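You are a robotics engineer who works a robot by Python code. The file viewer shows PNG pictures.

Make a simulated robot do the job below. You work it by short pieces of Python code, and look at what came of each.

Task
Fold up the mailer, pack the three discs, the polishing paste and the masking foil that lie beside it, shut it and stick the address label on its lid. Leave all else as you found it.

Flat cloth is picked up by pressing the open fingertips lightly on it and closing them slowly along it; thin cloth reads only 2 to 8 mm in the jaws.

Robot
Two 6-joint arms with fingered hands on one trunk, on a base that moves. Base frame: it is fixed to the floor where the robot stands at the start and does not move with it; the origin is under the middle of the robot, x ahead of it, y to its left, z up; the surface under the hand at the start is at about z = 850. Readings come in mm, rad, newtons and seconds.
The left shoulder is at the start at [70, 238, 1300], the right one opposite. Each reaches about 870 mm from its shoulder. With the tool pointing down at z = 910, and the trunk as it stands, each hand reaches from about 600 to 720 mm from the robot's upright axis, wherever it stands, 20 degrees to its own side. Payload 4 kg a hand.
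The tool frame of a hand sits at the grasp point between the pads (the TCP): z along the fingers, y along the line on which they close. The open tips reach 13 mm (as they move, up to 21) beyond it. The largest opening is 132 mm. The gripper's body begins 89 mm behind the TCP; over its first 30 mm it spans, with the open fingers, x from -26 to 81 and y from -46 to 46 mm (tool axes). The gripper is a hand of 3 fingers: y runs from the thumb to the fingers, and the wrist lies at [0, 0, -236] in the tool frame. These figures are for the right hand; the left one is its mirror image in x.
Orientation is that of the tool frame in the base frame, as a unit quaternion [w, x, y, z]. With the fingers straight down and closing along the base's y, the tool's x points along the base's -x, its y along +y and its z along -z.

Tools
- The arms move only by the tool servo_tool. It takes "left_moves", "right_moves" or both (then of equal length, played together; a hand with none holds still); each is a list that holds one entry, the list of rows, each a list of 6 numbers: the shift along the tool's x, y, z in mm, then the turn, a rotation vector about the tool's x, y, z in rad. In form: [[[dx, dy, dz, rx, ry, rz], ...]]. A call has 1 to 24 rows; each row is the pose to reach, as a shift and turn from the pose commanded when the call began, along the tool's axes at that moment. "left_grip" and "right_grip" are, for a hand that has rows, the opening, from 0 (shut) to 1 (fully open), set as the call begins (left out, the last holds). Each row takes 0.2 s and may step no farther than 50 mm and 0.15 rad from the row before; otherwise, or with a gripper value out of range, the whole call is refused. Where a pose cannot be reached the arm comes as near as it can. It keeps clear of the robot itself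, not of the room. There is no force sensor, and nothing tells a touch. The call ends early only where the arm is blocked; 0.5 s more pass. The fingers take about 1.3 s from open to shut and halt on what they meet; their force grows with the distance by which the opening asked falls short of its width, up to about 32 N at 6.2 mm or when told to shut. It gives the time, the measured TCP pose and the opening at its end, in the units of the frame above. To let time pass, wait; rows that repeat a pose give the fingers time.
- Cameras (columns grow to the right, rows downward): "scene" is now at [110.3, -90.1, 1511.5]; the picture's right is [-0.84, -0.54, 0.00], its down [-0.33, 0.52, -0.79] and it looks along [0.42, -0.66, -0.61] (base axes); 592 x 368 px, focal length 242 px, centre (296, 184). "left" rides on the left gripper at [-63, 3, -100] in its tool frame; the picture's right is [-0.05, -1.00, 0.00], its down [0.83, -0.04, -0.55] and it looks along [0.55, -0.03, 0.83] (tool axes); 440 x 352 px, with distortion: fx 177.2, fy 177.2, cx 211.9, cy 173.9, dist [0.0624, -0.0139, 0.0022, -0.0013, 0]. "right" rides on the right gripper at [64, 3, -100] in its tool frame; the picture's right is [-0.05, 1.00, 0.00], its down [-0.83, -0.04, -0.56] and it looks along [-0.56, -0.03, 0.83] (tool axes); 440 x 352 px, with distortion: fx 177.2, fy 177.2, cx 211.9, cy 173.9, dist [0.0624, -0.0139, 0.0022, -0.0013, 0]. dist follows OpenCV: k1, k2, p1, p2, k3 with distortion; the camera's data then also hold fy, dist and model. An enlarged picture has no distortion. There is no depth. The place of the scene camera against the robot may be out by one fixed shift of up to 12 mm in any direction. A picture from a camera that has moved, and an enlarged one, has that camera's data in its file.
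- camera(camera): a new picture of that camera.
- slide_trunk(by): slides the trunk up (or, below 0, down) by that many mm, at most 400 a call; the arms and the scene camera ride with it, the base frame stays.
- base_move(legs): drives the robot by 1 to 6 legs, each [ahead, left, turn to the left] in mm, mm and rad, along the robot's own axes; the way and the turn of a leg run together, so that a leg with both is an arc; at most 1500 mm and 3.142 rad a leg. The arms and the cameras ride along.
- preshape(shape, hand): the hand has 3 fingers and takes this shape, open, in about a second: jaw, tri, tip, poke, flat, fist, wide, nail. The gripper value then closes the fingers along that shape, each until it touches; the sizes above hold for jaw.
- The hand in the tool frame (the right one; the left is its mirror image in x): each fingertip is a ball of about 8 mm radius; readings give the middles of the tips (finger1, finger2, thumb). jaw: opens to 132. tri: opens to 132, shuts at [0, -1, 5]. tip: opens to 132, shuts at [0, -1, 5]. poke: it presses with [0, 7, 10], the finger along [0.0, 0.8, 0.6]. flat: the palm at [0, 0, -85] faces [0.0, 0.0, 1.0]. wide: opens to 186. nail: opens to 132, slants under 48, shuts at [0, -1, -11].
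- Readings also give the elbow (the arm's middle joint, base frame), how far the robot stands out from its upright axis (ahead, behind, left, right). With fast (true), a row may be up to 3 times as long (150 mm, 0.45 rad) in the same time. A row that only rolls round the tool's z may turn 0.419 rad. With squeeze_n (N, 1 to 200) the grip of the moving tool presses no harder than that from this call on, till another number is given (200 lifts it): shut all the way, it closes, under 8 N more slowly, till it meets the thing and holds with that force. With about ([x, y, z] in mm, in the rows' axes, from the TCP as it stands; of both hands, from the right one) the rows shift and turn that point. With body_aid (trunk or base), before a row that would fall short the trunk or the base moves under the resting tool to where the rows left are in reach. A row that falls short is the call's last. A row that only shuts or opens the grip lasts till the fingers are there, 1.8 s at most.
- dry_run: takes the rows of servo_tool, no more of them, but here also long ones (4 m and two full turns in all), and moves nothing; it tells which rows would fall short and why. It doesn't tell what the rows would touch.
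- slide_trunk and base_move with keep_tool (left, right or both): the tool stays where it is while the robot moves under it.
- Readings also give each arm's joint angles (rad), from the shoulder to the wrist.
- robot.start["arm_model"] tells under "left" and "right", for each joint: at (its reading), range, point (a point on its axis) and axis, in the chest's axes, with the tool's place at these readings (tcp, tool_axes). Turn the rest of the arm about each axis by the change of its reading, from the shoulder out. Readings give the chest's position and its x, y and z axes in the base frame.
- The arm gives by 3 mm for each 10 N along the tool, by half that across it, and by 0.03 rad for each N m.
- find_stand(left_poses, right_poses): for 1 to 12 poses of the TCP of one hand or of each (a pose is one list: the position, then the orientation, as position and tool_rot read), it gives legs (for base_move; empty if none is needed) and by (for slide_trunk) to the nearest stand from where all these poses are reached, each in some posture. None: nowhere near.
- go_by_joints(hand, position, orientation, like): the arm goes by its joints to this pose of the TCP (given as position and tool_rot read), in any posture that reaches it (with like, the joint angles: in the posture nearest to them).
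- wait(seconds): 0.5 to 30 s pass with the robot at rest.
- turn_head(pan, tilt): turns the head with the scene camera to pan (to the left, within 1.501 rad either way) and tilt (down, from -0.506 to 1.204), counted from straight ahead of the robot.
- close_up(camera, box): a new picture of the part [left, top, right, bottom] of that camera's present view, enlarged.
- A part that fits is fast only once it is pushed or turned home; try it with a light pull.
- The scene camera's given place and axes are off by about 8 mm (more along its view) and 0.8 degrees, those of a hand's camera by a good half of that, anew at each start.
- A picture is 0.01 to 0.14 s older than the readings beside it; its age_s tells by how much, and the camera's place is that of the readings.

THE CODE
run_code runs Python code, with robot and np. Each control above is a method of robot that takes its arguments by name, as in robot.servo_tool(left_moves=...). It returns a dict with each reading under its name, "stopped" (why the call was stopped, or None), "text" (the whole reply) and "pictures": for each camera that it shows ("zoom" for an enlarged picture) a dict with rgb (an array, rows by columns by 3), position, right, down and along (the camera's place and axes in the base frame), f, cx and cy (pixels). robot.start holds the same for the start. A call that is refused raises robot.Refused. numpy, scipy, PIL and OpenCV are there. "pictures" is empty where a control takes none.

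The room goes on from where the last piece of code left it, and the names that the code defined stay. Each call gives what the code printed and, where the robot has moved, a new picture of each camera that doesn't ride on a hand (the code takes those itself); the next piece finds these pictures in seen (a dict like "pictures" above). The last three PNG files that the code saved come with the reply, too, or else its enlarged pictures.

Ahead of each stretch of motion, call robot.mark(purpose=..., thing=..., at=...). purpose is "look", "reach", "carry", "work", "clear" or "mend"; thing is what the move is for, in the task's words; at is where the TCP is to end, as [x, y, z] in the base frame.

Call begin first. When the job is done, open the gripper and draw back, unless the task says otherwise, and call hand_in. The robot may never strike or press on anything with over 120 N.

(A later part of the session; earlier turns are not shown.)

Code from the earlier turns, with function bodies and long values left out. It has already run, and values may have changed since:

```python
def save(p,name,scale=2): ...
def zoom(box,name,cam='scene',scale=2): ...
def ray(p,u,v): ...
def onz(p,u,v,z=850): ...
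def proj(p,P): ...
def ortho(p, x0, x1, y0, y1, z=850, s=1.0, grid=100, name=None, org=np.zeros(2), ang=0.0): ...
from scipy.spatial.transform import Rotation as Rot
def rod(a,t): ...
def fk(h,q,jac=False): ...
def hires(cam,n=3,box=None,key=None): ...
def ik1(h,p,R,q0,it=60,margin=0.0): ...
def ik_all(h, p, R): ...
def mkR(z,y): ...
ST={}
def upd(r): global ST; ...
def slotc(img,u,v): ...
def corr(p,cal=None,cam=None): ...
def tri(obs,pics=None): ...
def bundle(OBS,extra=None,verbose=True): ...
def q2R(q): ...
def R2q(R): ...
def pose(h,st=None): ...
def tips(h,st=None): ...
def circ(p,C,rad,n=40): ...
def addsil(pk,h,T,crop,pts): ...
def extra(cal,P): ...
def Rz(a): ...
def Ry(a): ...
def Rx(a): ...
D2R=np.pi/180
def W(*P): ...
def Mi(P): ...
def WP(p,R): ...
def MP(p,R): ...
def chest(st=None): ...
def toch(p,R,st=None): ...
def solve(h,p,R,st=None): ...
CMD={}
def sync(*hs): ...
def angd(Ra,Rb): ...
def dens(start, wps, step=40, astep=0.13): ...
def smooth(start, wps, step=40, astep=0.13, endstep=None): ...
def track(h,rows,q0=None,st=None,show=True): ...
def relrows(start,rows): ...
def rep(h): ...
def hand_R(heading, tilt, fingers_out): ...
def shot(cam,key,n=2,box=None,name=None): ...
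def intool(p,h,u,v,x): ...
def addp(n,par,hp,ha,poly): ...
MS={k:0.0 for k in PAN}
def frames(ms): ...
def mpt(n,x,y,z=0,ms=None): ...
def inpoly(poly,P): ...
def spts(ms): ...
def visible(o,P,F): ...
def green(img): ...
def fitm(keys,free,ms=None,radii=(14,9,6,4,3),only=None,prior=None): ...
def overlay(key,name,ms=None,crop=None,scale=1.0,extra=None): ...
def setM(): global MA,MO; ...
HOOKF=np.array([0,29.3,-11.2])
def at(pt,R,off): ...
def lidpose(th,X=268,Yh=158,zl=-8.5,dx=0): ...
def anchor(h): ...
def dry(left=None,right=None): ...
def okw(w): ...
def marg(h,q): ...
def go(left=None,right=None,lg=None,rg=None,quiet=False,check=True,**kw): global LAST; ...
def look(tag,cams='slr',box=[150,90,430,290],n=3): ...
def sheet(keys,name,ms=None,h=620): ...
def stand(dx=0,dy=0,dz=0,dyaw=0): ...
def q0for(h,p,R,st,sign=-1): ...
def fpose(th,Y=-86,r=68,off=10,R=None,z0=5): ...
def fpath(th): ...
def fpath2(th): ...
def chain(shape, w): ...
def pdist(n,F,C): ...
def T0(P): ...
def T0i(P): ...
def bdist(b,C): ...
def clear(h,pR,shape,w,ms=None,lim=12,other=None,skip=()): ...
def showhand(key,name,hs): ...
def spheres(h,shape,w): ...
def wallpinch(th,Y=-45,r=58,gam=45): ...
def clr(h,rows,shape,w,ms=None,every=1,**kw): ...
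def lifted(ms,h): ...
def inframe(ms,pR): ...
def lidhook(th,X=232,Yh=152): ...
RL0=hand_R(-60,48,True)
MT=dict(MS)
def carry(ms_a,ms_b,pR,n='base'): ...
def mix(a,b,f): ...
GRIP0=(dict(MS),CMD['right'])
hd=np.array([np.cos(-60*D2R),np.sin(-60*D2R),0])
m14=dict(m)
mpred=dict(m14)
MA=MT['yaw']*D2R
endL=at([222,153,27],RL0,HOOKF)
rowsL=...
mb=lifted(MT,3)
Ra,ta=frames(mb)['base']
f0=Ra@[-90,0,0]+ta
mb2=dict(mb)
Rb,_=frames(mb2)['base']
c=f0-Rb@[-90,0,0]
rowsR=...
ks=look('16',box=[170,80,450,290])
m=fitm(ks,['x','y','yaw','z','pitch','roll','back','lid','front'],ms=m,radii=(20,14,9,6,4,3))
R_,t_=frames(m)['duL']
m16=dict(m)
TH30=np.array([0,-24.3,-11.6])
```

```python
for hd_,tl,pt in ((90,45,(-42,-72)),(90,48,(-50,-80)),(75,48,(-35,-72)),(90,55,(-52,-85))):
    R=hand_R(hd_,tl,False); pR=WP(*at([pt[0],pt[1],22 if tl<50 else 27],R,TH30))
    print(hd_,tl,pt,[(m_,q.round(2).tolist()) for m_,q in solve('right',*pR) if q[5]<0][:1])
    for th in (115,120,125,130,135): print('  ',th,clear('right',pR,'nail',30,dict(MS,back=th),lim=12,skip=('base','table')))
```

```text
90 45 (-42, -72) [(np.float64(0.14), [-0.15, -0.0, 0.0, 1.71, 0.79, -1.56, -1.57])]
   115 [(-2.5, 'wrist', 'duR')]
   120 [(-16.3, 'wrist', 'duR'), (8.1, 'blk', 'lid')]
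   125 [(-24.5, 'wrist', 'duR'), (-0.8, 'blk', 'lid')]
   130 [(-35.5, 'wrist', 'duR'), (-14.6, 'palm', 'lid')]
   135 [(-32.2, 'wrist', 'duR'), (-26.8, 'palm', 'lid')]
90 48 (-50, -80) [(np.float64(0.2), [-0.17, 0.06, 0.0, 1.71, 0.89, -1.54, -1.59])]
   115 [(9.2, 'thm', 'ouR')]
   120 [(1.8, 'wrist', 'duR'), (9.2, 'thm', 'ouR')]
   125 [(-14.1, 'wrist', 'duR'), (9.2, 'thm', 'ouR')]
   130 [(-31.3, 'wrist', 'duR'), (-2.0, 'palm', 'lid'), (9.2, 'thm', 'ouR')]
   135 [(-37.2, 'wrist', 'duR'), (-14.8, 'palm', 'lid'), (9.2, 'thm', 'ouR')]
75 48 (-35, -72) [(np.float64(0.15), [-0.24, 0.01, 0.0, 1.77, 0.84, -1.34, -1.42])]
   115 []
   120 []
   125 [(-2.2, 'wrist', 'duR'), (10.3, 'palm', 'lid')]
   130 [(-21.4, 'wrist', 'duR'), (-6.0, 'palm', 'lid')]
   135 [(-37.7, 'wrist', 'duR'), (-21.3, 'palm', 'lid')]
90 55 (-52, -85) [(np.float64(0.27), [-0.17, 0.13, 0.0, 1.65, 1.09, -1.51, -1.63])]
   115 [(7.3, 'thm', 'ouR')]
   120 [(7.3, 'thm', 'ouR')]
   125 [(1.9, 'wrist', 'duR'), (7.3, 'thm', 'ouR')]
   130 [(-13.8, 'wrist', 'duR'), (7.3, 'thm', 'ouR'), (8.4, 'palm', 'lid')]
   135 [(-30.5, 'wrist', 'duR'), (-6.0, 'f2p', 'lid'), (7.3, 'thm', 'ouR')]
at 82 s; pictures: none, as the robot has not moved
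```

```python
def press2(h,c,yaw,tilt,z=10.2,half=74.5):
    # open hand, two pads level on a line through c; yaw: way of the thumb->fingers line (deg); the wrist leans to the hand's own side
    sg=1 if h=='right' else -1
    e=np.array([np.cos(yaw*D2R),np.sin(yaw*D2R),0]); side=np.cross([0,0,1.],e); 
    if side[1]*sg<0: side=-side
    R=mkR(side*np.sin(tilt*D2R)+np.array([0,0,-np.cos(tilt*D2R)]),e)
    low=min((12.3,-12.3),key=lambda x:(R@[x,0,0])[2]); a=np.array([0,-half,4.2]); b=np.array([low,half,4.9])
    d=R@(b-a); R=rod(np.cross(e,[0,0,1.]),-np.arctan2(d[2],np.hypot(d[0],d[1])))@R
    return np.r_[c,z]-R@((a+b)/2),R
for yaw,tl,c in ((-28,45,(-8,-50)),(28,45,(-8,-50)),(-25,48,(-5,-45))):
    pR=WP(*press2('right',c,yaw,tl)); print(yaw,[(m_,q.round(2).tolist()) for m_,q in solve('right',*pR) if q[5]<0][:1],clear('right',pR,'jaw',132,dict(MS,back=98),lim=14))
for yaw,tl,c in ((0,30,(0,-245)),(0,35,(0,-240))):
    pR=WP(*press2('right',c,yaw,tl)); print(yaw,[(m_,q.round(2).tolist()) for m_,q in solve('right',*pR) if q[5]<0][:1],[clear('right',pR,'jaw',132,dict(MS,back=b),lim=20,skip=('table','inR','riR')) for b in (110,130,149)])
```

```text
-28 [(np.float64(0.06), [-0.31, -0.08, 0.0, 1.8, 0.66, -1.15, 0.26])] [(-0.4, 'thtip', 'base'), (1.8, 'thtip', 'table'), (10.9, 'thtip', 'front')]
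28 [(np.float64(0.11), [0.18, -0.03, 0.0, 1.3, 0.7, -1.8, -0.45])] [(-36.4, 'wrist', 'duR'), (-1.2, 'palm', 'lid'), (-0.4, 'thtip', 'base'), (1.8, 'thtip', 'table'), (7.0, 'thtip', 'front'), (13.2, 'palm', 'back')]
-25 [(np.float64(0.09), [-0.28, -0.05, 0.0, 1.76, 0.76, -1.15, 0.18])] [(-0.4, 'thtip', 'base'), (1.8, 'thtip', 'table'), (10.4, 'f1tip', 'back'), (11.8, 'thtip', 'front')]
0 [(np.float64(0.51), [-0.05, 0.44, 0.0, 1.59, 0.97, -1.49, -0.03])] [[(6.3, 'f1tip', 'reR'), (17.7, 'f1tip', 'ouR')], [(3.9, 'f1tip', 'reR'), (17.7, 'f1tip', 'ouR')], [(6.9, 'f1tip', 'reR'), (17.7, 'f1tip', 'ouR')]]
0 [(np.float64(0.54), [-0.05, 0.46, 0.0, 1.53, 1.08, -1.47, -0.08])] [[(2.6, 'f1tip', 'reR'), (14.3, 'thtip', 'ouR'), (16.7, 'thtip', 'feR')], [(-0.0, 'f1tip', 'reR'), (14.3, 'thtip', 'ouR'), (16.7, 'thtip', 'feR')], [(4.8, 'f1tip', 'reR'), (14.3, 'thtip', 'ouR'), (16.7, 'thtip', 'feR')]]
at 82 s; pictures: none, as the robot has not moved
```

```python
p0,R0_=MP(*CMD['right'])
c1=(-3,-48); P1=lambda z:WP(*press2('right',c1,-25,47,z=z))
r1=dens(CMD['right'],[WP(p0+[-12,-6,52],R0_)],step=20); clr('right',r1,'nail',30,m16,lim=6)
r2=smooth(r1[-1],[WP(*press2('right',(-45,-50),-18,47,z=106)),P1(98),P1(60),P1(26)],step=15)
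track('right',r1+r2); 
for i,pR in enumerate(r2):
    c_=clear('right',pR,'jaw',min(132,40+i*18),m16,lim=8)
    if c_: print(i,c_)
robot.mark(purpose='reach',thing='mailer base',at=P1(7)[0].round().tolist())
go(right=r1,quiet=True)
go(right=r2+[P1(19),P1(13),P1(9),P1(6),P1(6)],rg=1.0); rep('left'); print(ST['right_fingertips'],ST['left_fingertips'])
ks=look('17',box=[170,80,450,290])
m=dict(MS); m.update(back=10)
m=fitm(ks,['x','y','yaw','z','pitch','roll','back','lid','duL'],ms=m,radii=(20,14,9,6,4,3))
R_,t_=frames(m)['duL']; print('tips in flap frame',(tips('left')-t_)@R_)
sheet(['S17','R17'],'a.png',m,h=500)
```

```text
right rows 16 err 0.0 min margin 0.06 at 10 [-0.29 -0.08  0.    2.05  0.66 -1.38  0.38] max step 0.11 end [-0.28 -0.06  0.    1.82  0.72 -1.2   0.23]
12 [(3.6, 'f2tip', 'base')]
right t 87.1 M pos [ -1.2 -49.1  16.4] err [ 1.9 -2.1  2.8] rot err [0.014, 0.003, -0.004] w 131.7 tips [[70.1, -69.4, 25.6], [65.1, -85.2, 8.2], [-68.5, -14.3, 9.6]]
left t 87.1 M pos [238.7 123.   41.7] err [-0.5 -0.8  0.4] rot err [-0.006, -0.005, -0.007] w 42.1 tips [[236.3, 152.0, 26.0], [214.9, 141.0, 26.2], [243.6, 113.3, 72.3]]
[[12.0, 73.5, 5.4], [-12.0, 74.8, 5.0], [-0.1, -76.0, 3.9]] [[-11.9, 29.4, -9.4], [12.1, 29.7, -10.1], [0.3, -30.1, -12.1]]
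fit {'x': 383.0, 'y': 139.0, 'yaw': 12.6, 'z': 852.8, 'pitch': -0.0, 'roll': -0.0, 'back': 13.2, 'lid': 1.9, 'duL': -24.5} med 0.55
tips in flap frame [[237.19 154.1   -0.34]
 [216.69 141.62   0.31]
 [256.6  101.2   22.49]]
at 87 s; pictures: scene, a.png
```

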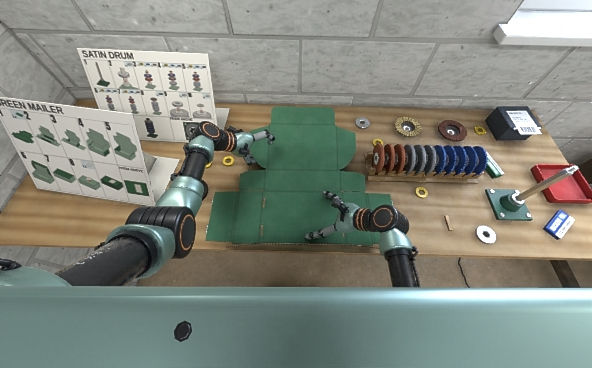

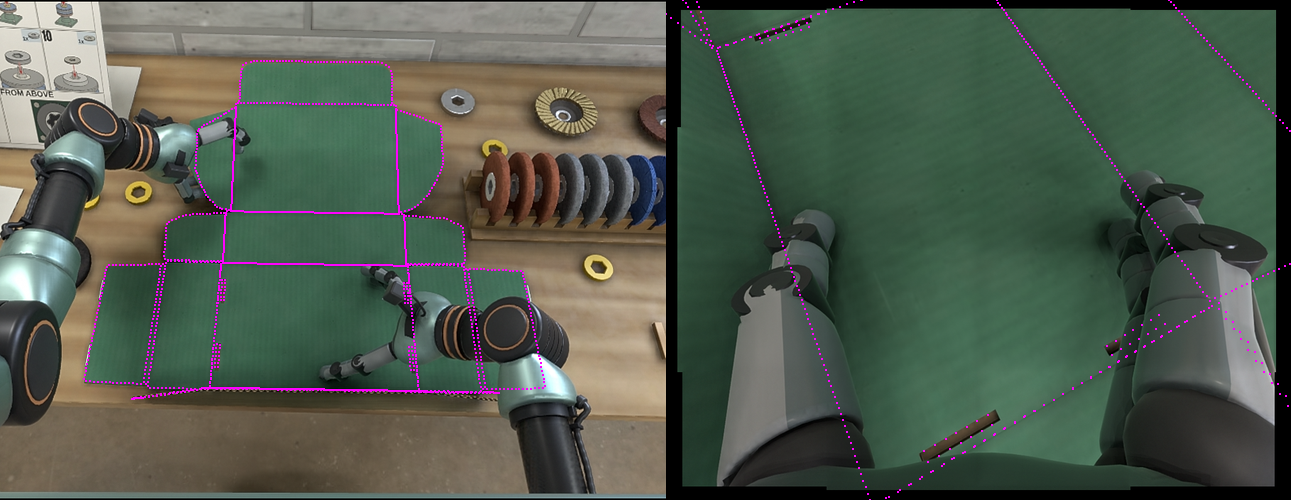

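```python
MS.update(x=m['x'],y=m['y'],yaw=m['yaw'],z=851.7,back=13,lid=0,duL=0); setM()
def lidhook(th,X=227,Yh=148):
    f=np.clip((th-13)/125,0,1); g=np.clip((th-13)/75,0,1)
    Rl=Ry(-th*D2R); R=Ry(-(th-13)*0.90*D2R)@hand_R(-60.5-42*g,48+42*f,True)
    off=max(-(Rl.T@R@[x,0,0])[2]*-1 for x in (12,-12))
    return WP(*at(np.array([90,0,1.7])+Rl@np.array([X-90+33*g,Yh,-10.0-off]),R,HOOKF))
print(Mi(lidhook(13)[0]),Mi(CMD['left'][0]),angd(lidhook(13)[1],CMD['left'][1]))
ths=list(np.linspace(19,96,14)); rows=[lidhook(t) for t in ths]; track('left',rows)
clr('left',rows,'nail',41,[dict(MS,back=t) for t in ths],every=3,other=(pose('right'),'jaw',132))
robot.mark(purpose='work',thing='mailer back wall',at=rows[-1][0].round().tolist())
go(left=rows); rep('right'); print(ST['left_fingertips'])
ks=look('18',box=[150,30,450,290])
m=dict(MS); m.update(back=94,lid=3)
m=fitm(ks,['x','y','yaw','back','lid'],ms=m,radii=(25,14,9,6,4,3))
R_,t_=frames(m)['duL']; print('tips in flap frame',(tips('left')-t_)@R_)
sheet(['S18','L18'],'a.png',m,h=600)
```

```text
[240.02 123.69  34.77] [239.25 122.96  41.28] 0.002140803211787599
left rows 14 err 0.0 min margin 0.19 at 0 [ 0.52  0.05  0.    0.85  0.97 -1.07  1.6 ] max step 0.14 end [ 0.05  0.28  0.    1.59  1.56 -1.42  0.33]
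  0 [(-0.1, 'f2tip', 'duL')]
  3 [(-0.1, 'f2tip', 'duL')]
  6 [(-0.1, 'f2tip', 'duL')]
  9 [(-0.1, 'f2tip', 'duL')]
  12 [(-0.1, 'f2tip', 'duL')]
  13 [(-0.1, 'f2tip', 'duL')]
left t 90.4 M pos [ 60.4 130.1 175.5] err [-0.2 -0.3  0.2] rot err [-0.001, -0.007, -0.002] w 41.4 tips [[89.6, 143.4, 183.4], [83.1, 149.5, 162.0], [29.5, 134.6, 184.4]]
right t 90.4 M pos [ -1.  -50.3  16.7] err [ 0.9 -0.9  3.1] rot err [0.018, 0.007, 0.001] w 131.3 tips [[70.5, -69.8, 25.6], [65.6, -85.6, 7.5], [-68.7, -16.3, 10.2]]
[[-11.9, 29.4, -9.4], [11.2, 28.9, -10.7], [0.3, -30.1, -12.1]]
fit {'x': 384.2, 'y': 137.6, 'yaw': 12.8, 'back': 93.0, 'lid': 3.7} med 0.84
tips in flap frame [[270.66 144.64 -15.58]
 [250.22 150.78  -6.63]
 [278.76 136.03  44.05]]
at 90 s; pictures: scene, a.png
```

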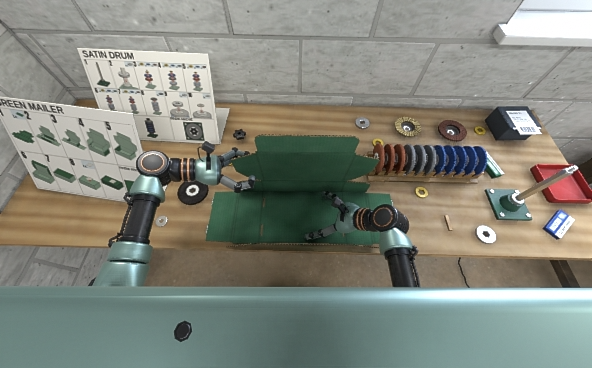

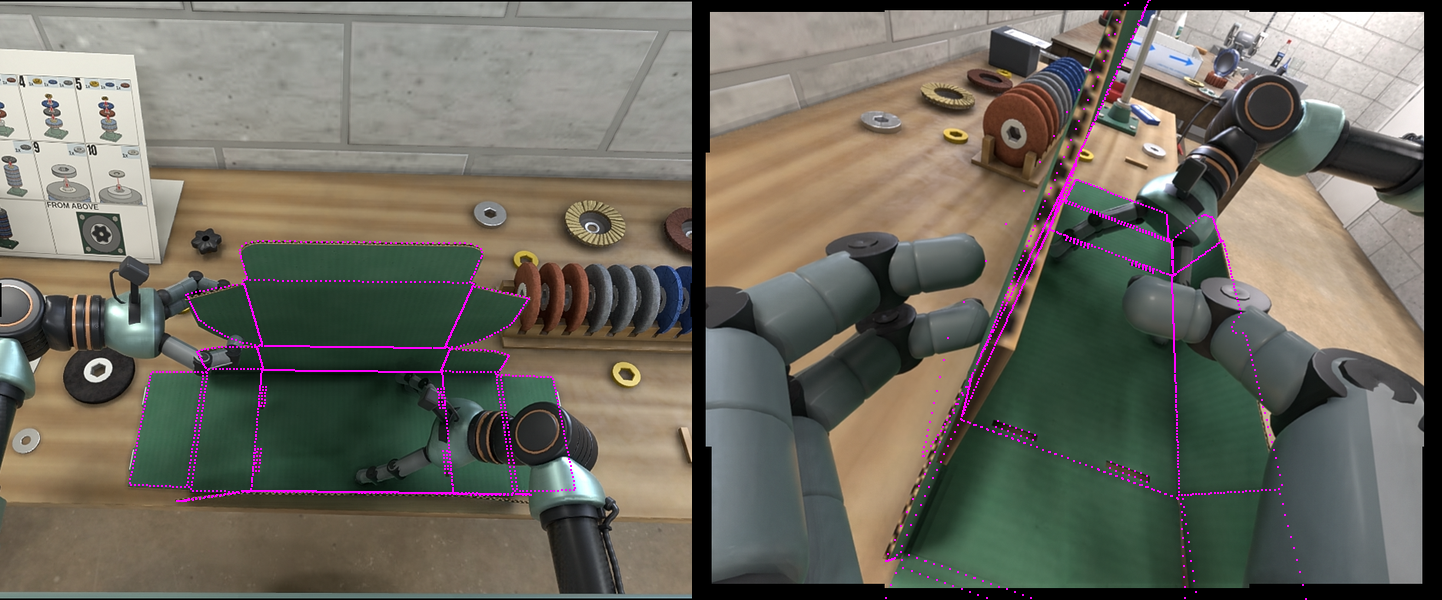

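```python
MS.update(x=m['x'],y=m['y'],yaw=m['yaw']); setM()
rows=[lidhook(t) for t in np.linspace(88,36,8)]
robot.mark(purpose='work',thing='mailer back wall',at=rows[-1][0].round().tolist())
go(left=rows); rep('right')
ks=look('19',cams='sl',box=[150,30,450,290])
m=dict(MS); m.update(back=42,lid=0)
m=fitm(ks,['x','y','yaw','back','lid'],ms=m,radii=(25,14,9,6,4,3))
R_,t_=frames(m)['duL']; print('tips in flap frame',(tips('left')-t_)@R_)
sheet(['S19','L19'],'a.png',m,h=500)
```

```text
Traceback (most recent call last):
  File "code59", line 5, in <module>
    go(left=rows); rep('right')
    ~~^^^^^^^^^^^
  File "code30", line 20, in go
    r=upd(robot.servo_tool(**args)); LAST=r
          ~~~~~~~~~~~~~~~~^^^^^^^^
Refused: row 8 steps farther than a row can; nothing moved
at 90 s; pictures: scene
```

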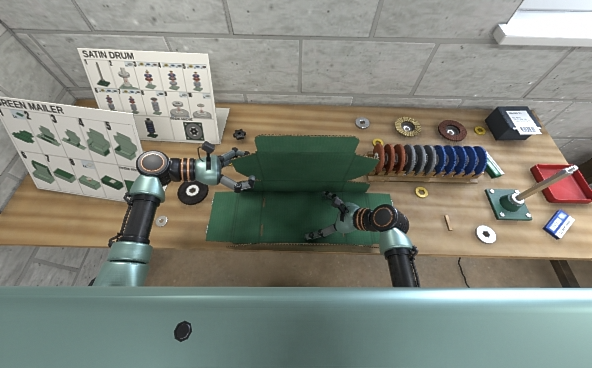

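```python
def half(a,b): return ((a[0]+b[0])/2,a[1]@Rot.from_rotvec(Rot.from_matrix(a[1].T@b[1]).as_rotvec()/2).as_matrix())
def go(left=None,right=None,lg=None,rg=None,quiet=False,check=True,**kw):
    global LAST
    rows={h:list(r_) for h,r_ in (('left',left),('right',right)) if r_}
    n=max(len(r_) for r_ in rows.values())
    for h in rows: rows[h]+= [rows[h][-1]]*(n-len(rows[h]))
    if check:
        d=dry(**rows)
        if 'every row is in reach' not in d['text']: raise RuntimeError('DRY: '+d['text'])
    first=True
    while len(next(iter(rows.values()))):
        while True:
            n=len(next(iter(rows.values()))); b=int(np.ceil(n/np.ceil(n/24))); bad=None
            for h in rows:
                rr=np.array([[0]*6]+relrows(CMD[h],rows[h][:b])); dd=np.diff(rr,axis=0)
                big=np.where((np.linalg.norm(dd[:,:3],axis=1)>49.5)|(np.linalg.norm(dd[:,3:],axis=1)>0.1495))[0]
                if len(big): bad=big[0] if bad is None else min(bad,big[0])
            if bad is None: break
            for h in rows: rows[h].insert(bad,half(rows[h][bad-1] if bad else CMD[h],rows[h][bad]))
        args=dict(kw)
        for h in rows: args[h+'_moves']=[relrows(CMD[h],rows[h][:b])]
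        if first:
            if lg is not None: args['left_grip']=float(lg)
            if rg is not None: args['right_grip']=float(rg)
        first=False
        r=upd(robot.servo_tool(**args)); LAST=r
        for h in rows: CMD[h]=rows[h][b-1]; rows[h]=rows[h][b:]
        if r.get('stopped') or 'out of reach' in r['text'] or 'blocked' in r['text']:
            print(r['text'])
            for h in rows: rep(h)
            raise RuntimeError('call ended early')
    if not quiet:
        for h in rows: rep(h)
rows=[lidhook(t) for t in np.linspace(89,36,9)]
go(left=rows); rep('right')
ks=look('19',cams='sl',box=[150,30,450,290])
m=dict(MS); m.update(back=42,lid=0)
m=fitm(ks,['x','y','yaw','back','lid'],ms=m,radii=(25,14,9,6,4,3))
R_,t_=frames(m)['duL']; print('tips in flap frame',(tips('left')-t_)@R_)
sheet(['S19','L19'],'a.png',m,h=500)
```

```text
left t 92.7 M pos [214.4 123.   97.7] err [-2.8 -0.3  0.7] rot err [-0.004, -0.006, -0.004] w 41.6 tips [[225.5, 149.6, 81.5], [204.2, 143.8, 74.5], [204.6, 116.4, 127.9]]
right t 92.7 M pos [ -2.  -48.8  16.7] err [ 0.9 -0.9  3.1] rot err [0.016, 0.006, 0.001] w 130.1 tips [[69.4, -68.5, 25.7], [64.5, -83.4, 8.6], [-69.6, -14.4, 10.1]]
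fit {'x': 383.7, 'y': 137.5, 'yaw': 12.8, 'back': 47.4, 'lid': -16.5} med 0.56
tips in flap frame [[250.96 149.36 -23.86]
 [229.12 143.59 -18.84]
 [256.92 116.18  26.74]]
at 93 s; pictures: scene, a.png
```

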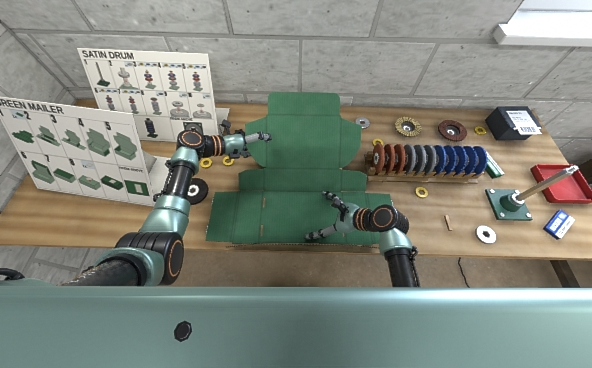

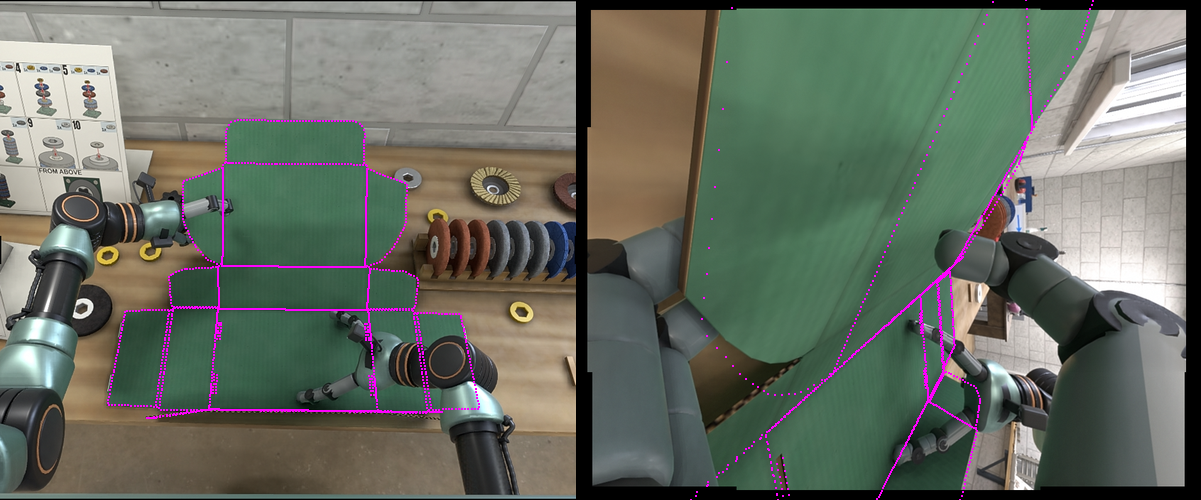

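```python
for b,l in ((36,0),(40,-2),(44,-8)):
    m=dict(MS); m.update(back=b,lid=l)
    m=fitm(ks,['back','lid'],ms=m,radii=(9,6,4,3),only=['back','lid','tuck','duL','duR','reL','reR'])
    R_,t_=frames(m)['duL']; print('   tips in flap frame',((tips('left')-t_)@R_).round(1).tolist())
    if b==36: mm=dict(m)
sheet(['S19','L19'],'a.png',mm,h=500)
```

```text
fit {'back': 35.3, 'lid': 0.6} med 0.58
   tips in flap frame [[246.5, 149.6, -14.1], [225.2, 143.8, -7.2], [256.9, 116.4, 35.8]]
fit {'back': 36.4, 'lid': 1.9} med 0.70
   tips in flap frame [[245.8, 149.6, -18.7], [224.8, 143.8, -11.0], [258.2, 116.4, 30.7]]
fit {'back': 47.1, 'lid': -14.9} med 0.55
   tips in flap frame [[249.8, 149.6, -24.8], [228.1, 143.8, -19.3], [256.9, 116.4, 25.7]]
at 93 s; pictures: a.png
```

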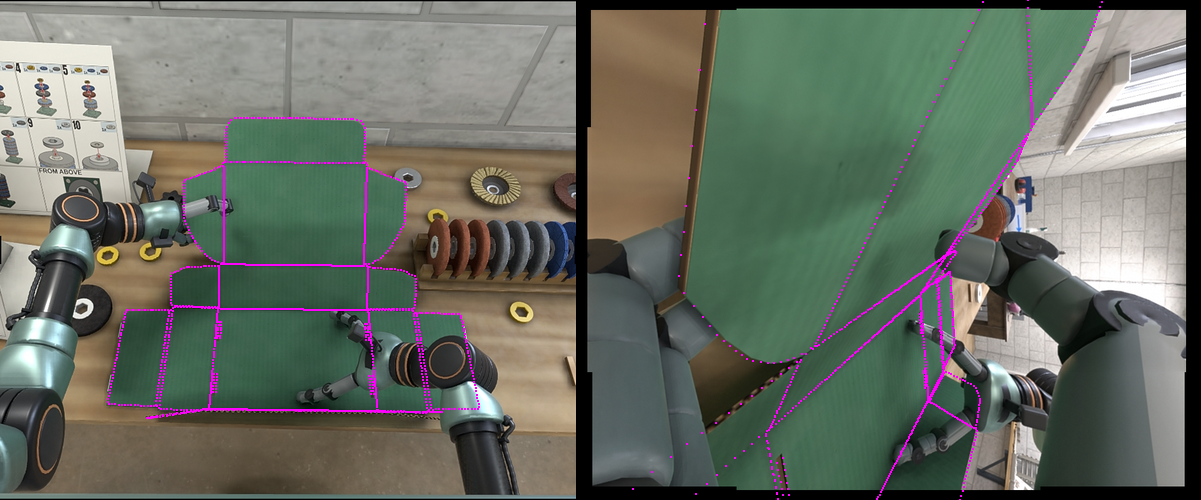

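```python
MS.update(back=35.5,lid=0,feR=0)
P2=lambda z:WP(*press2('right',(-3,-258),0,33,z=z))
p0,R0_=CMD['right']
rowsR=smooth(CMD['right'],[(p0+[0,0,22],R0_),WP(*press2('right',(0,-150),-10,40,z=36)),P2(30),P2(16)],step=30,astep=0.12)+[P2(11),P2(7),P2(5)]
track('right',rowsR); clr('right',rowsR[1:-3],'jaw',132,lim=8)
ths=list(np.linspace(42,147,19)); rowsL=[lidhook(t,X=227+18*np.clip((t-90)/50,0,1)) for t in ths]; track('left',rowsL)
clr('left',rowsL,'nail',41,[dict(MS,back=t-1,lid=3) for t in ths],every=3,skip=('duL',),lim=15)
for t in (100,115,130,149): print(t,clear('right',P2(10),'jaw',132,dict(MS,back=t,lid=4),lim=20,skip=('table','inR')))
```

```text
right rows 12 err 0.0 min margin 0.09 at 0 [-0.27 -0.05  0.    1.82  0.71 -1.23  0.23] max step 0.10 end [-0.05  0.48  0.    1.52  1.06 -1.46 -0.09]
  7 [(5.2, 'thtip', 'inR'), (7.6, 'thtip', 'table')]
left rows 19 err 0.0 min margin 0.26 at 0 [ 0.38  0.12  0.    1.09  1.28 -1.17  1.15] max step 0.16 end [-0.3   0.33  0.    1.62  1.74 -1.41 -0.78]
  0 [(15.0, 'f2tip', 'lid')]
  18 [(1.3, 'thd', 'feL'), (10.6, 'thtip', 'front')]
100 []
115 [(18.7, 'f1tip', 'reR')]
130 [(17.4, 'f1tip', 'reR')]
149 [(18.7, 'f1tip', 'reR')]
at 93 s; pictures: none, as the robot has not moved
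```

```python
def lidhook2(th,dX=-14,lag=0.82):
    f=np.clip((th-13)/125,0,1); g=np.clip((th-13)/75,0,1); k=np.clip((th-85)/55,0,1)
    Rl=Ry(-th*D2R); R=Ry(-((th-13)*0.90-(0.9-lag)*134*k)*D2R)@hand_R(-60.5-42*g,48+42*f,True)
    off=max((Rl.T@R@[x,0,0])[2] for x in (12,-12))
    return WP(*at(np.array([90,0,1.7])+Rl@np.array([227+dX*k-90+33*g,148,-10.0-off]),R,HOOKF))
for dX,lag in ((0,.8),(-14,.82),(-20,.78),(0,.74)):
    print(dX,lag,clear('left',lidhook2(149,dX,lag),'nail',41,dict(MS,back=147,lid=4),lim=25))
robot.mark(purpose='reach',thing='mailer side flap',at=rowsR[-1][0].round().tolist())
go(right=rowsR); print(ST['right_fingertips'])
ks=look('20',cams='sr',box=[150,30,450,290])
m=fitm(ks,['x','y','yaw'],radii=(14,9,6,4,3),only=['base','ouL','ouR','inL','inR','riL','riR'])
sheet(['S20','R20'],'a.png',m,h=450)
```

```text
0 0.8 [(-0.6, 'thd', 'feL'), (0.1, 'f2tip', 'duL'), (11.1, 'thd', 'front'), (19.9, 'f2tip', 'lid')]
-14 0.82 [(-10.5, 'thm', 'feL'), (-0.4, 'f2tip', 'duL'), (13.1, 'thd', 'front'), (19.7, 'f2tip', 'lid')]
-20 0.78 [(-5.4, 'thm', 'feL'), (-0.6, 'f2tip', 'duL'), (14.4, 'thd', 'front'), (19.7, 'f2tip', 'lid')]
0 0.74 [(0.2, 'f2tip', 'duL'), (10.5, 'thd', 'feL'), (15.7, 'thd', 'front'), (19.9, 'f2tip', 'lid')]
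right t 95.6 M pos [  -3.8 -257.9   17.2] err [-0.5 -2.6  5. ] rot err [0.004, -0.006, -0.001] w 131.0 tips [[69.5, -245.0, 23.3], [71.1, -264.4, 10.5], [-80.0, -256.3, 10.0]]
[[12.0, 73.5, 5.4], [-11.2, 74.4, 5.5], [-0.4, -76.5, 3.4]]
fit {'x': 382.2, 'y': 138.5, 'yaw': 13.2} med 0.95
at 96 s; pictures: scene, a.png
```

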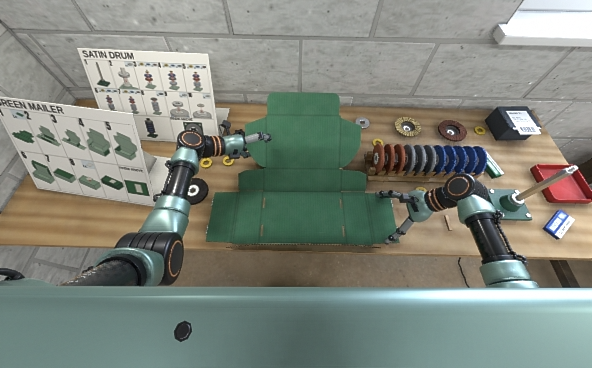

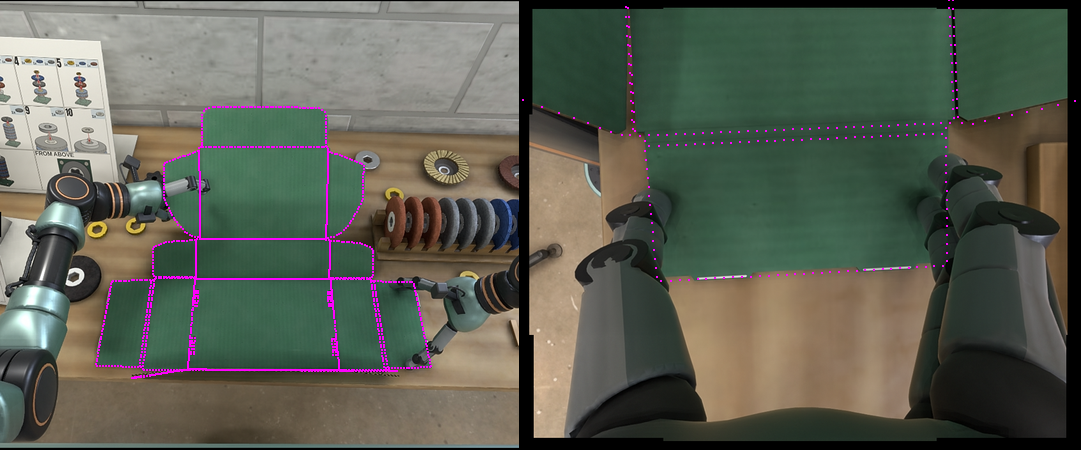

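```python
MS.update(x=m['x'],y=m['y'],yaw=m['yaw']); setM()
LH=lambda t:lidhook2(t,0,0.74)
rowsL=[LH(t) for t in np.linspace(42,150,19)]; track('left',rowsL)
robot.mark(purpose='work',thing='mailer back wall',at=rowsL[-1][0].round().tolist())
go(left=rowsL); rep('right')
ks=look('21',box=[150,90,450,290])
m=dict(MS); m.update(back=146,lid=5)
m=fitm(ks,['x','y','yaw','back','lid'],ms=m,radii=(20,14,9,6,4,3))
R_,t_=frames(m)['duL']; print('tips in flap frame',(tips('left')-t_)@R_)
sheet(['S21','L21'],'a.png',m,h=500)
```

```text
left rows 19 err 0.0 min margin 0.26 at 0 [ 0.36  0.12  0.    1.11  1.28 -1.16  1.16] max step 0.15 end [-0.25  0.32  0.    1.58  1.69 -1.48 -0.44]
left t 100.1 M pos [-75.8 139.2  94.7] err [0.2 2.1 0.2] rot err [-0.002, -0.009, -0.006] w 42.0 tips [[-50.0, 145.7, 114.3], [-44.9, 151.6, 92.2], [-105.7, 151.2, 90.5]]
right t 100.1 M pos [  -3.9 -258.8   17.3] err [-0.3 -2.2  5.1] rot err [0.005, -0.003, 0.008] w 131.0 tips [[69.4, -245.8, 23.1], [71.5, -265.7, 10.3], [-79.0, -256.8, 10.9]]
fit {'x': 379.8, 'y': 139.6, 'yaw': 13.9, 'back': 136.8, 'lid': 19.1} med 0.83
tips in flap frame [[264.67 144.66 -21.43]
 [250.95 150.56  -3.39]
 [305.67 150.88  23.03]]
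at 100 s; pictures: scene, a.png
```

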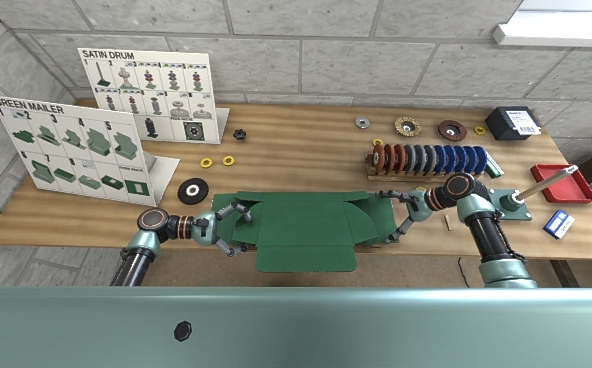

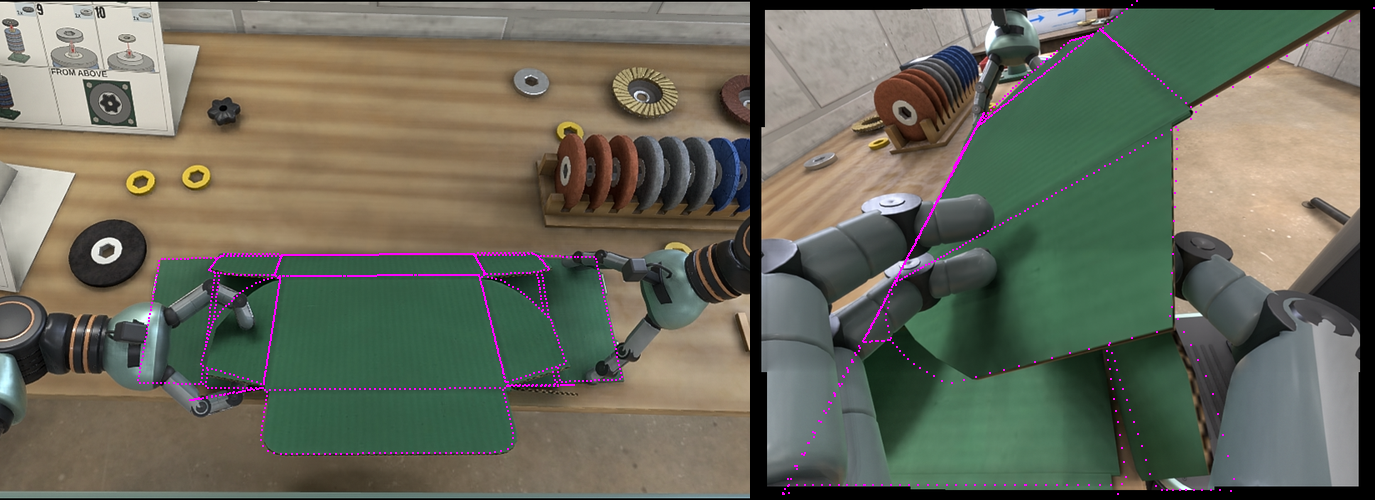

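```python
m=fitm(ks,['x','y','yaw','z','pitch','roll','back','lid','duL','tuck'],ms=m,radii=(9,6,4,3)); m21=dict(m)
R_,t_=frames(m)['duL']; print('tips in flap frame',((tips('left')-t_)@R_).round(1).tolist())
mt=dict(m); mt.update(back=148,lid=13,duL=m['duL']*0.6,z=851.7,pitch=0,roll=0)
Rl=CMD['left'][1]; F2=np.array([12,29.3,-11.2])
for X in (200,210):
    pR=(mpt('duL',X,146,-10.5,mt)-Rl@F2,Rl); print(X,Mi(pR[0]),Mi(CMD['left'][0]),clear('left',pR,'nail',41,mt,lim=20))
sheet(['S21','L21'],'a.png',m,h=500)
```

```text
fit {'x': 378.2, 'y': 138.7, 'yaw': 14.1, 'z': 855.0, 'pitch': 0.2, 'roll': 0.6, 'back': 137.0, 'lid': 19.3, 'duL': 7.7, 'tuck': -4.3} med 0.59
tips in flap frame [[259.9, 143.6, -22.3], [246.4, 151.7, -5.0], [301.4, 155.7, 20.5]]
200 [-40.43 134.26  64.76] [-76.04 137.07  94.52] [(-1.3, 'thp', 'duL'), (7.3, 'thm', 'feL'), (15.8, 'thtip', 'lid'), (17.4, 'f2d', 'reL'), (20.0, 'thd', 'front')]
210 [-49.88 134.1   68.02] [-76.04 137.07  94.52] [(-1.3, 'thp', 'duL'), (-0.8, 'thm', 'feL'), (15.0, 'thd', 'front'), (15.8, 'thtip', 'lid')]
at 100 s; pictures: a.png
```

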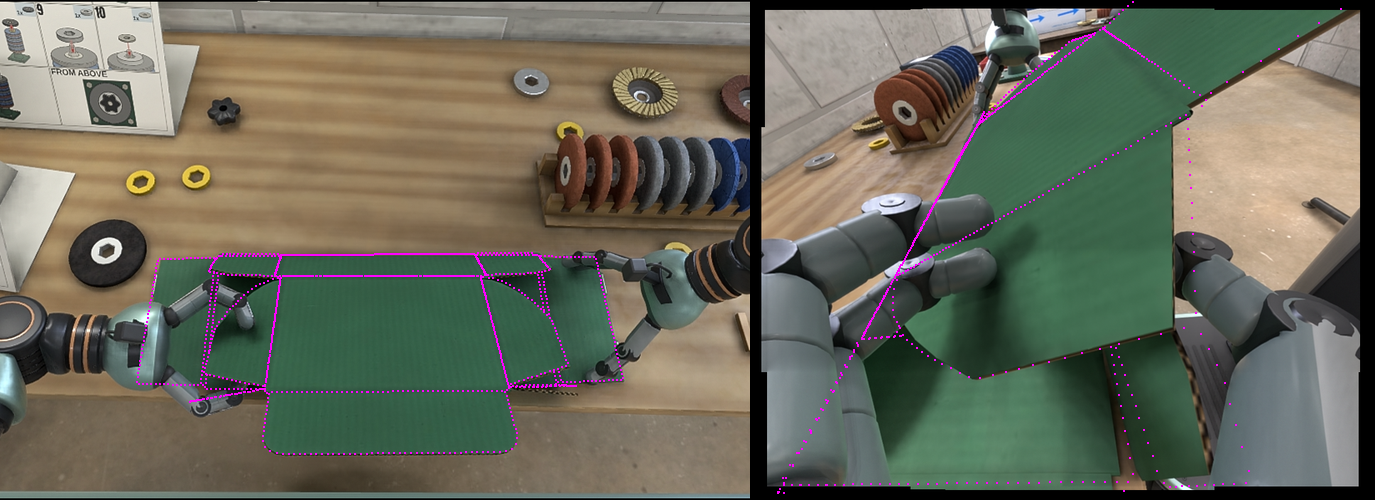

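```python
wp=[];ms_=[]
for X,b,l in ((232,138,17),(216,140,15),(200,143,13),(199,148,12)):
    mm=dict(m21); mm.update(back=b,lid=l,duL=5,z=852.5,pitch=0,roll=0.2); ms_.append(mm); wp.append((mpt('duL',X,151,-8.5,mm)-Rl@F2,Rl))
clr('left',wp,'nail',41,ms_,lim=10); track('left',wp); print([Mi(w[0]).round(1).tolist() for w in wp])
robot.mark(purpose='work',thing='mailer back wall',at=wp[-1][0].round().tolist())
go(left=wp); rep('right')
ks=look('22',cams='sl',box=[150,90,450,290])
m=fitm(ks,['x','y','yaw','back','lid','duL'],ms=ms_[-1],radii=(20,14,9,6,4,3))
sheet(['S22','L22'],'a.png',m,h=450)
```

```text
0 [(-1.5, 'f2tip', 'duL'), (4.6, 'thm', 'feL')]
  1 [(-1.5, 'f2tip', 'duL'), (6.3, 'thm', 'feL')]
  2 [(-1.5, 'f2tip', 'duL')]
  3 [(-1.5, 'f2tip', 'duL'), (7.8, 'thm', 'feL')]
left rows 4 err 0.0 min margin 0.40 at 3 [-0.09  0.26  0.    1.34  1.64 -1.52 -0.52] max step 0.08 end [-0.09  0.26  0.    1.34  1.64 -1.52 -0.52]
[[-60.3, 138.5, 90.9], [-47.6, 138.7, 82.1], [-36.0, 139.0, 71.7], [-40.1, 138.9, 63.8]]
left t 101.7 M pos [-41.2 140.3  66.8] err [-1.1  1.4  3. ] rot err [-0.001, -0.01, -0.005] w 41.4 tips [[-15.4, 146.8, 86.5], [-11.2, 152.7, 64.1], [-71.0, 152.3, 62.6]]
right t 101.7 M pos [  -4.3 -259.    17.5] err [-0.7 -2.4  5.3] rot err [0.006, -0.001, 0.008] w 131.9 tips [[69.0, -246.0, 23.3], [71.0, -265.8, 10.4], [-79.5, -257.0, 11.2]]
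fit {'x': 379.6, 'y': 136.4, 'yaw': 13.7, 'back': 140.2, 'lid': 17.6, 'duL': 20.5} med 0.53
at 102 s; pictures: scene, a.png
```

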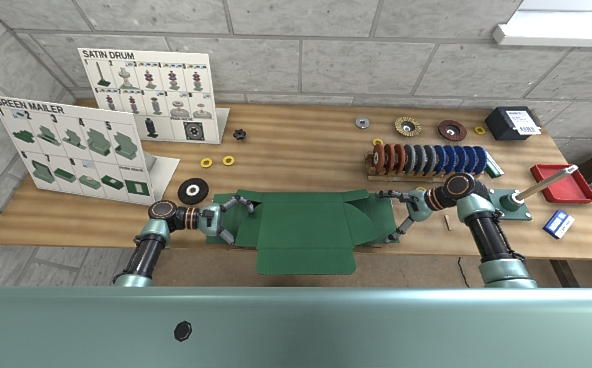

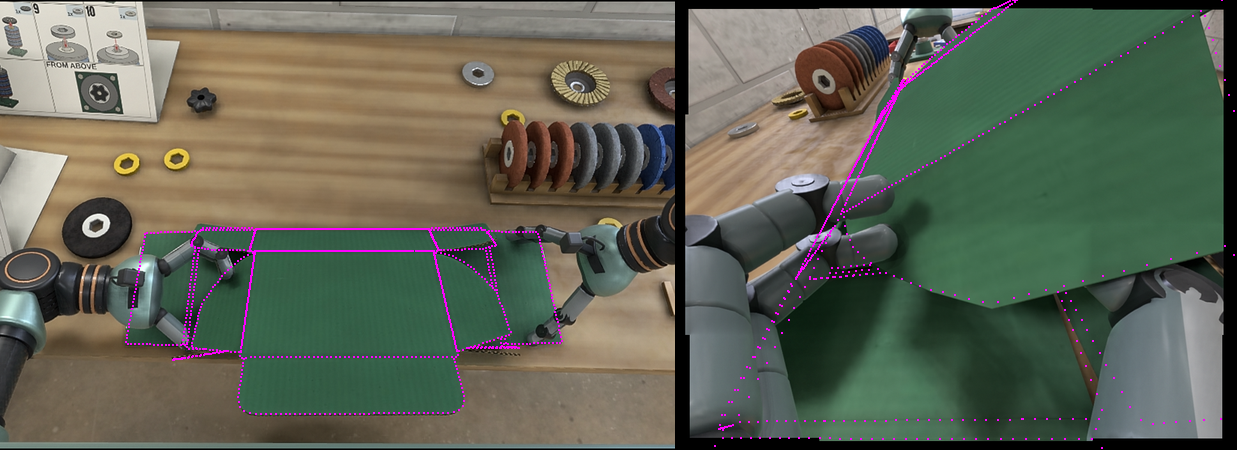

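```python
MS.update(x=m['x'],y=m['y'],yaw=m['yaw']); setM()
def LHb(t): return lidhook2(t,-22,0.74)
rows=[LHb(t) for t in np.linspace(142,56,14)]; track('left',rows)
robot.mark(purpose='work',thing='mailer back wall',at=rows[-1][0].round().tolist())
go(left=rows); rep('right')
ks=look('23',cams='sl',box=[150,30,450,290])
for b,l in ((60,8),(65,8),(68,5)):
    m=dict(MS); m.update(back=b,lid=l,duL=10)
    m=fitm(ks,['back','lid','duL'],ms=m,radii=(14,9,6,4,3),only=['back','lid','tuck','duL','duR','reL','reR'])
    R_,t_=frames(m)['duL']; print('   tips in flap frame',((tips('left')-t_)@R_).round(1).tolist())
    if b==65: mm=dict(m)
sheet(['S23','L23'],'a.png',mm,h=550)
```

```text
left rows 14 err 0.0 min margin 0.30 at 13 [ 0.28  0.16  0.    1.25  1.41 -1.24  0.93] max step 0.26 end [ 0.28  0.16  0.    1.25  1.41 -1.24  0.93]
left t 105.9 M pos [177.7 124.2 139.9] err [ 0.6 -0.4 -1.1] rot err [-0.006, -0.009, -0.005] w 41.7 tips [[199.1, 147.0, 129.1], [180.3, 145.2, 115.2], [157.3, 121.3, 164.9]]
right t 105.9 M pos [  -2.9 -257.7   17.6] err [-0.1 -2.6  5.4] rot err [0.006, -0.003, 0.005] w 131.5 tips [[70.5, -245.6, 23.5], [72.1, -266.1, 10.5], [-78.1, -254.8, 11.2]]
fit {'back': 60.2, 'lid': 4.8, 'duL': 8.2} med 0.50
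   tips in flap frame [[251.9, 141.3, -41.5], [231.3, 141.1, -30.1], [266.6, 123.4, 14.7]]
fit {'back': 60.2, 'lid': 4.8, 'duL': 14.4} med 0.51
   tips in flap frame [[251.9, 136.7, -43.2], [231.3, 137.7, -31.9], [266.6, 125.0, 14.6]]
fit {'back': 60.3, 'lid': -26.6, 'duL': 21.3} med 0.60
   tips in flap frame [[259.8, 149.1, 0.9], [236.4, 147.0, 0.5], [244.8, 144.4, 59.6]]
at 106 s; pictures: scene, a.png
```

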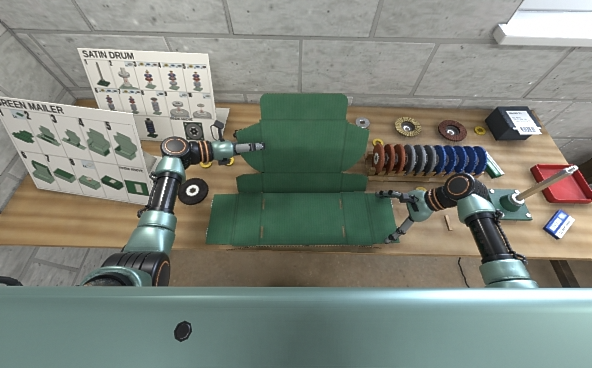

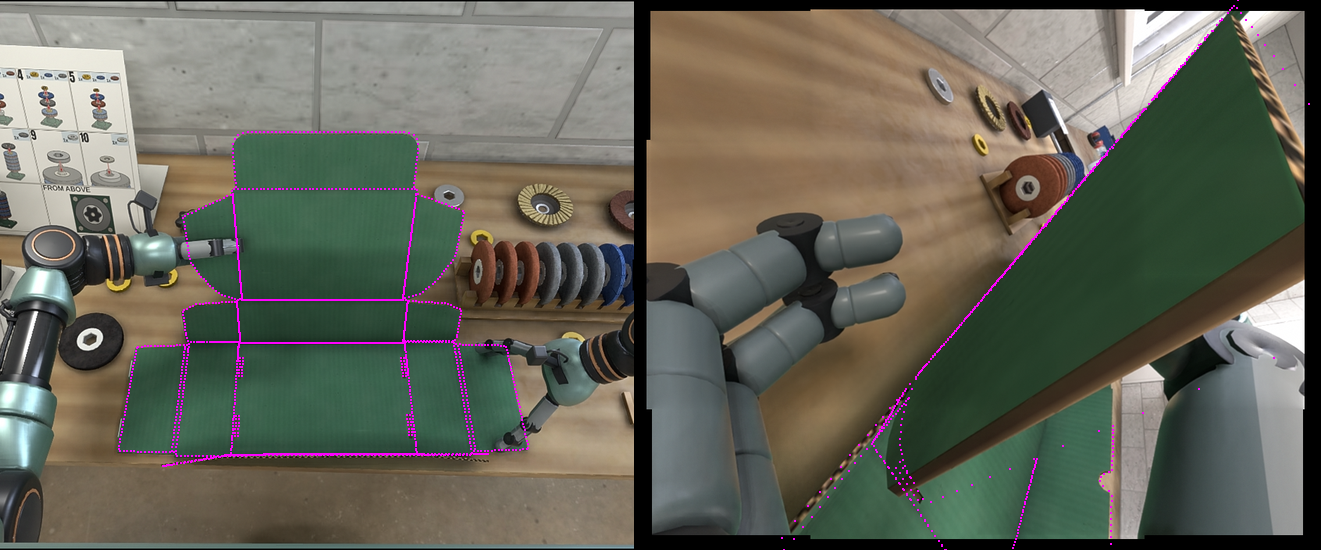

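```python
MS.update(back=60.5,lid=5,duL=10)
def rodR(heading,tilt,roll,fingers_out):
    return hand_R(heading,tilt,fingers_out)@Rz(roll*D2R)
def touch(h,R,shape,w,ms,panel,xy,tipoff,side=-1,gap=0.0):
    # put the pusher's tip by the point xy of the panel, on its outer (-1) or inner (+1) face, just touching
    F=frames(ms); Rp,tp=F[panel]; n=Rp[:,2]*side; nm,C,r_=spheres(h,shape,w); Cw=C@R.T
    p0=Rp@np.r_[xy,-0.5]+tp-R@tipoff; d=70.
    for k in range(60):
        c=(pdist(panel,F,p0+n*d+Cw)-r_); m_=c.min()-gap
        if m_<0.05 or d<=6: break
        d-=max(m_,0.05)
    return (p0+n*d,R),nm[c.argmin()],d
JF=np.array([0,74.5,4.7]); JT=np.array([0,-74.8,4.1])
def plan_push(h,shape,w,panel,angles,xy,Rf,tipoff,ms=None,show=True,other=None,side=-1,mods=None):
    rows=[];mss=[]
    for a in angles:
        mm=dict(ms or MS); mm[panel]=a
        if mods: mm.update(mods(a))
        R=Rz(MA)@(Rf(a) if callable(Rf) else Rf)
        pR,who,d=touch(h,R,shape,w,mm,panel,xy(a) if callable(xy) else xy,tipoff,side); rows.append(pR); mss.append(mm)
        if show: print('  %4.0f'%a,who,round(d),Mi(pR[0]+pR[1]@tipoff).round().tolist(),[c for c in clear(h,pR,shape,w,mm,lim=12,other=other,skip=(panel,))][:3])
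    return rows,mss
angs=[0,20,45,70,95,120,145]
for hd_,tl,ro in ((-90,68,45),(-90,68,-45)):
    R=rodR(hd_,tl,ro,True); print(hd_,tl,ro,'tool y',R[:,1].round(2))
    if R[0,1]>0:
        rows,mss=plan_push('left','jaw',132,'reL',angs,(135,196),R,JF); track('left',rows)
```

```text
-90 68 45 tool y [ 0.71  0.26 -0.66]
     0 f2m 26 [135.0, 196.0, 28.0] [(11.9, 'f2tip', 'table')]
    20 f2d 15 [105.0, 197.0, 45.0] []
    45 f2tip 10 [78.0, 184.0, 60.0] []
    70 f1tip 11 [62.0, 164.0, 69.0] []
    95 f1tip 13 [55.0, 138.0, 73.0] []
   120 f1tip 14 [57.0, 111.0, 72.0] []
   145 f1tip 14 [69.0, 86.0, 65.0] []
left rows 7 err 0.0 min margin 0.22 at 6 [ 0.02  0.08  0.    1.56  1.27 -1.57  0.8 ] max step 0.39 end [ 0.02  0.08  0.    1.56  1.27 -1.57  0.8 ]
-90 68 -45 tool y [-0.71  0.26 -0.66]
at 106 s; pictures: none, as the robot has not moved
```

```python
RE=rodR(-90,68,45,True)
angs=[8,22,38,55,72,89,106,122,138,152]
wallmod=lambda a:{'back':60.5+7*np.cos(a*D2R)*min(1,a/20)-3*(a>120)}
rowsE,mssE=plan_push('left','jaw',132,'reL',angs,(137,196),RE,JF,mods=wallmod,show=False)
pre=touch('left',Rz(MA)@RE,'jaw',132,MS,'reL',(141,196),JF,gap=5)[0]; pre=(pre[0]+[0,0,5],pre[1]); print(Mi(pre[0]+pre[1]@JF))
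p0,R0_=CMD['left']
via=(p0-R0_[:,2]*25+Rz(MA)@np.array([-12,22,0]),half((p0,R0_),pre)[1])
via2=(pre[0]+Rz(MA)@np.array([14,10,22]),pre[1])
rowsA=smooth(CMD['left'],[via,via2,pre],step=16,astep=0.1)
for i,pR in enumerate(rowsA):
    print(i,Mi(pR[0]).round().tolist(),[clear('left',pR,sh,w,lim=7) for sh,w in ((('nail',45) if i<2 else ('jaw',min(132,50+20*(i-1)))),)], clear('left',pR,'jaw',132,lim=7) if i>1 else '')
track('left',rowsA+rowsE)
```

```text
[143.42 196.    35.08]
0 [173.0, 138.0, 145.0] [[]] 
1 [168.0, 152.0, 148.0] [[]] 
2 [160.0, 165.0, 149.0] [[]] []
3 [148.0, 173.0, 147.0] [[]] []
4 [136.0, 179.0, 140.0] [[]] []
5 [125.0, 184.0, 131.0] [[]] []
6 [115.0, 187.0, 120.0] [[]] []
7 [106.0, 190.0, 109.0] [[]] []
8 [97.0, 188.0, 97.0] [[]] []
9 [91.0, 181.0, 86.0] [[(3.2, 'f2m', 'reL')]] [(3.2, 'f2m', 'reL')]
left rows 20 err 0.0 min margin 0.20 at 19 [ 0.07  0.06  0.    1.5   1.24 -1.57  0.79] max step 0.15 end [ 0.07  0.06  0.    1.5   1.24 -1.57  0.79]
at 106 s; pictures: none, as the robot has not moved
```

```python
robot.mark(purpose='reach',thing='mailer rear left ear',at=rowsA[-1][0].round().tolist())
go(left=rowsA,lg=1.0); print(ST['left_fingertips'])
robot.mark(purpose='work',thing='mailer rear left ear',at=rowsE[-1][0].round().tolist())
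go(left=rowsE); rep('right')
ks=look('24',cams='sl',box=[150,30,450,290])
m=fitm(ks,['x','y','yaw','back','lid','reL'],ms=mssE[-1],radii=(14,9,6,4,3))
sheet(['S24','L24'],'a.png',m,h=550)
```

```text
left t 108.4 M pos [ 92.6 181.3  84.5] err [ 1.9  0.7 -1.2] rot err [-0.001, -0.004, -0.002] w 131.6 tips [[154.1, 193.1, 42.3], [136.7, 198.9, 26.9], [39.0, 157.7, 131.8]]
[[-12.4, 74.3, 4.8], [11.6, 73.5, 5.2], [0.4, -75.2, 4.3]]
left t 110.9 M pos [ 34.7  64.8 113.4] err [ 0.6  0.5 -1.7] rot err [-0.001, -0.003, -0.007] w 131.9 tips [[93.3, 74.3, 72.9], [78.6, 81.6, 54.4], [-19.1, 41.4, 160.7]]
right t 110.9 M pos [  -3.  -257.8   17.7] err [-0.2 -2.7  5.5] rot err [0.008, -0.002, 0.005] w 131.8 tips [[70.4, -245.7, 23.5], [71.9, -266.2, 10.5], [-78.2, -254.9, 11.4]]
fit {'x': 379.7, 'y': 137.7, 'yaw': 13.8, 'back': 50.0, 'lid': 3.7, 'reL': 151.7} med 0.71
at 111 s; pictures: scene, a.png
```

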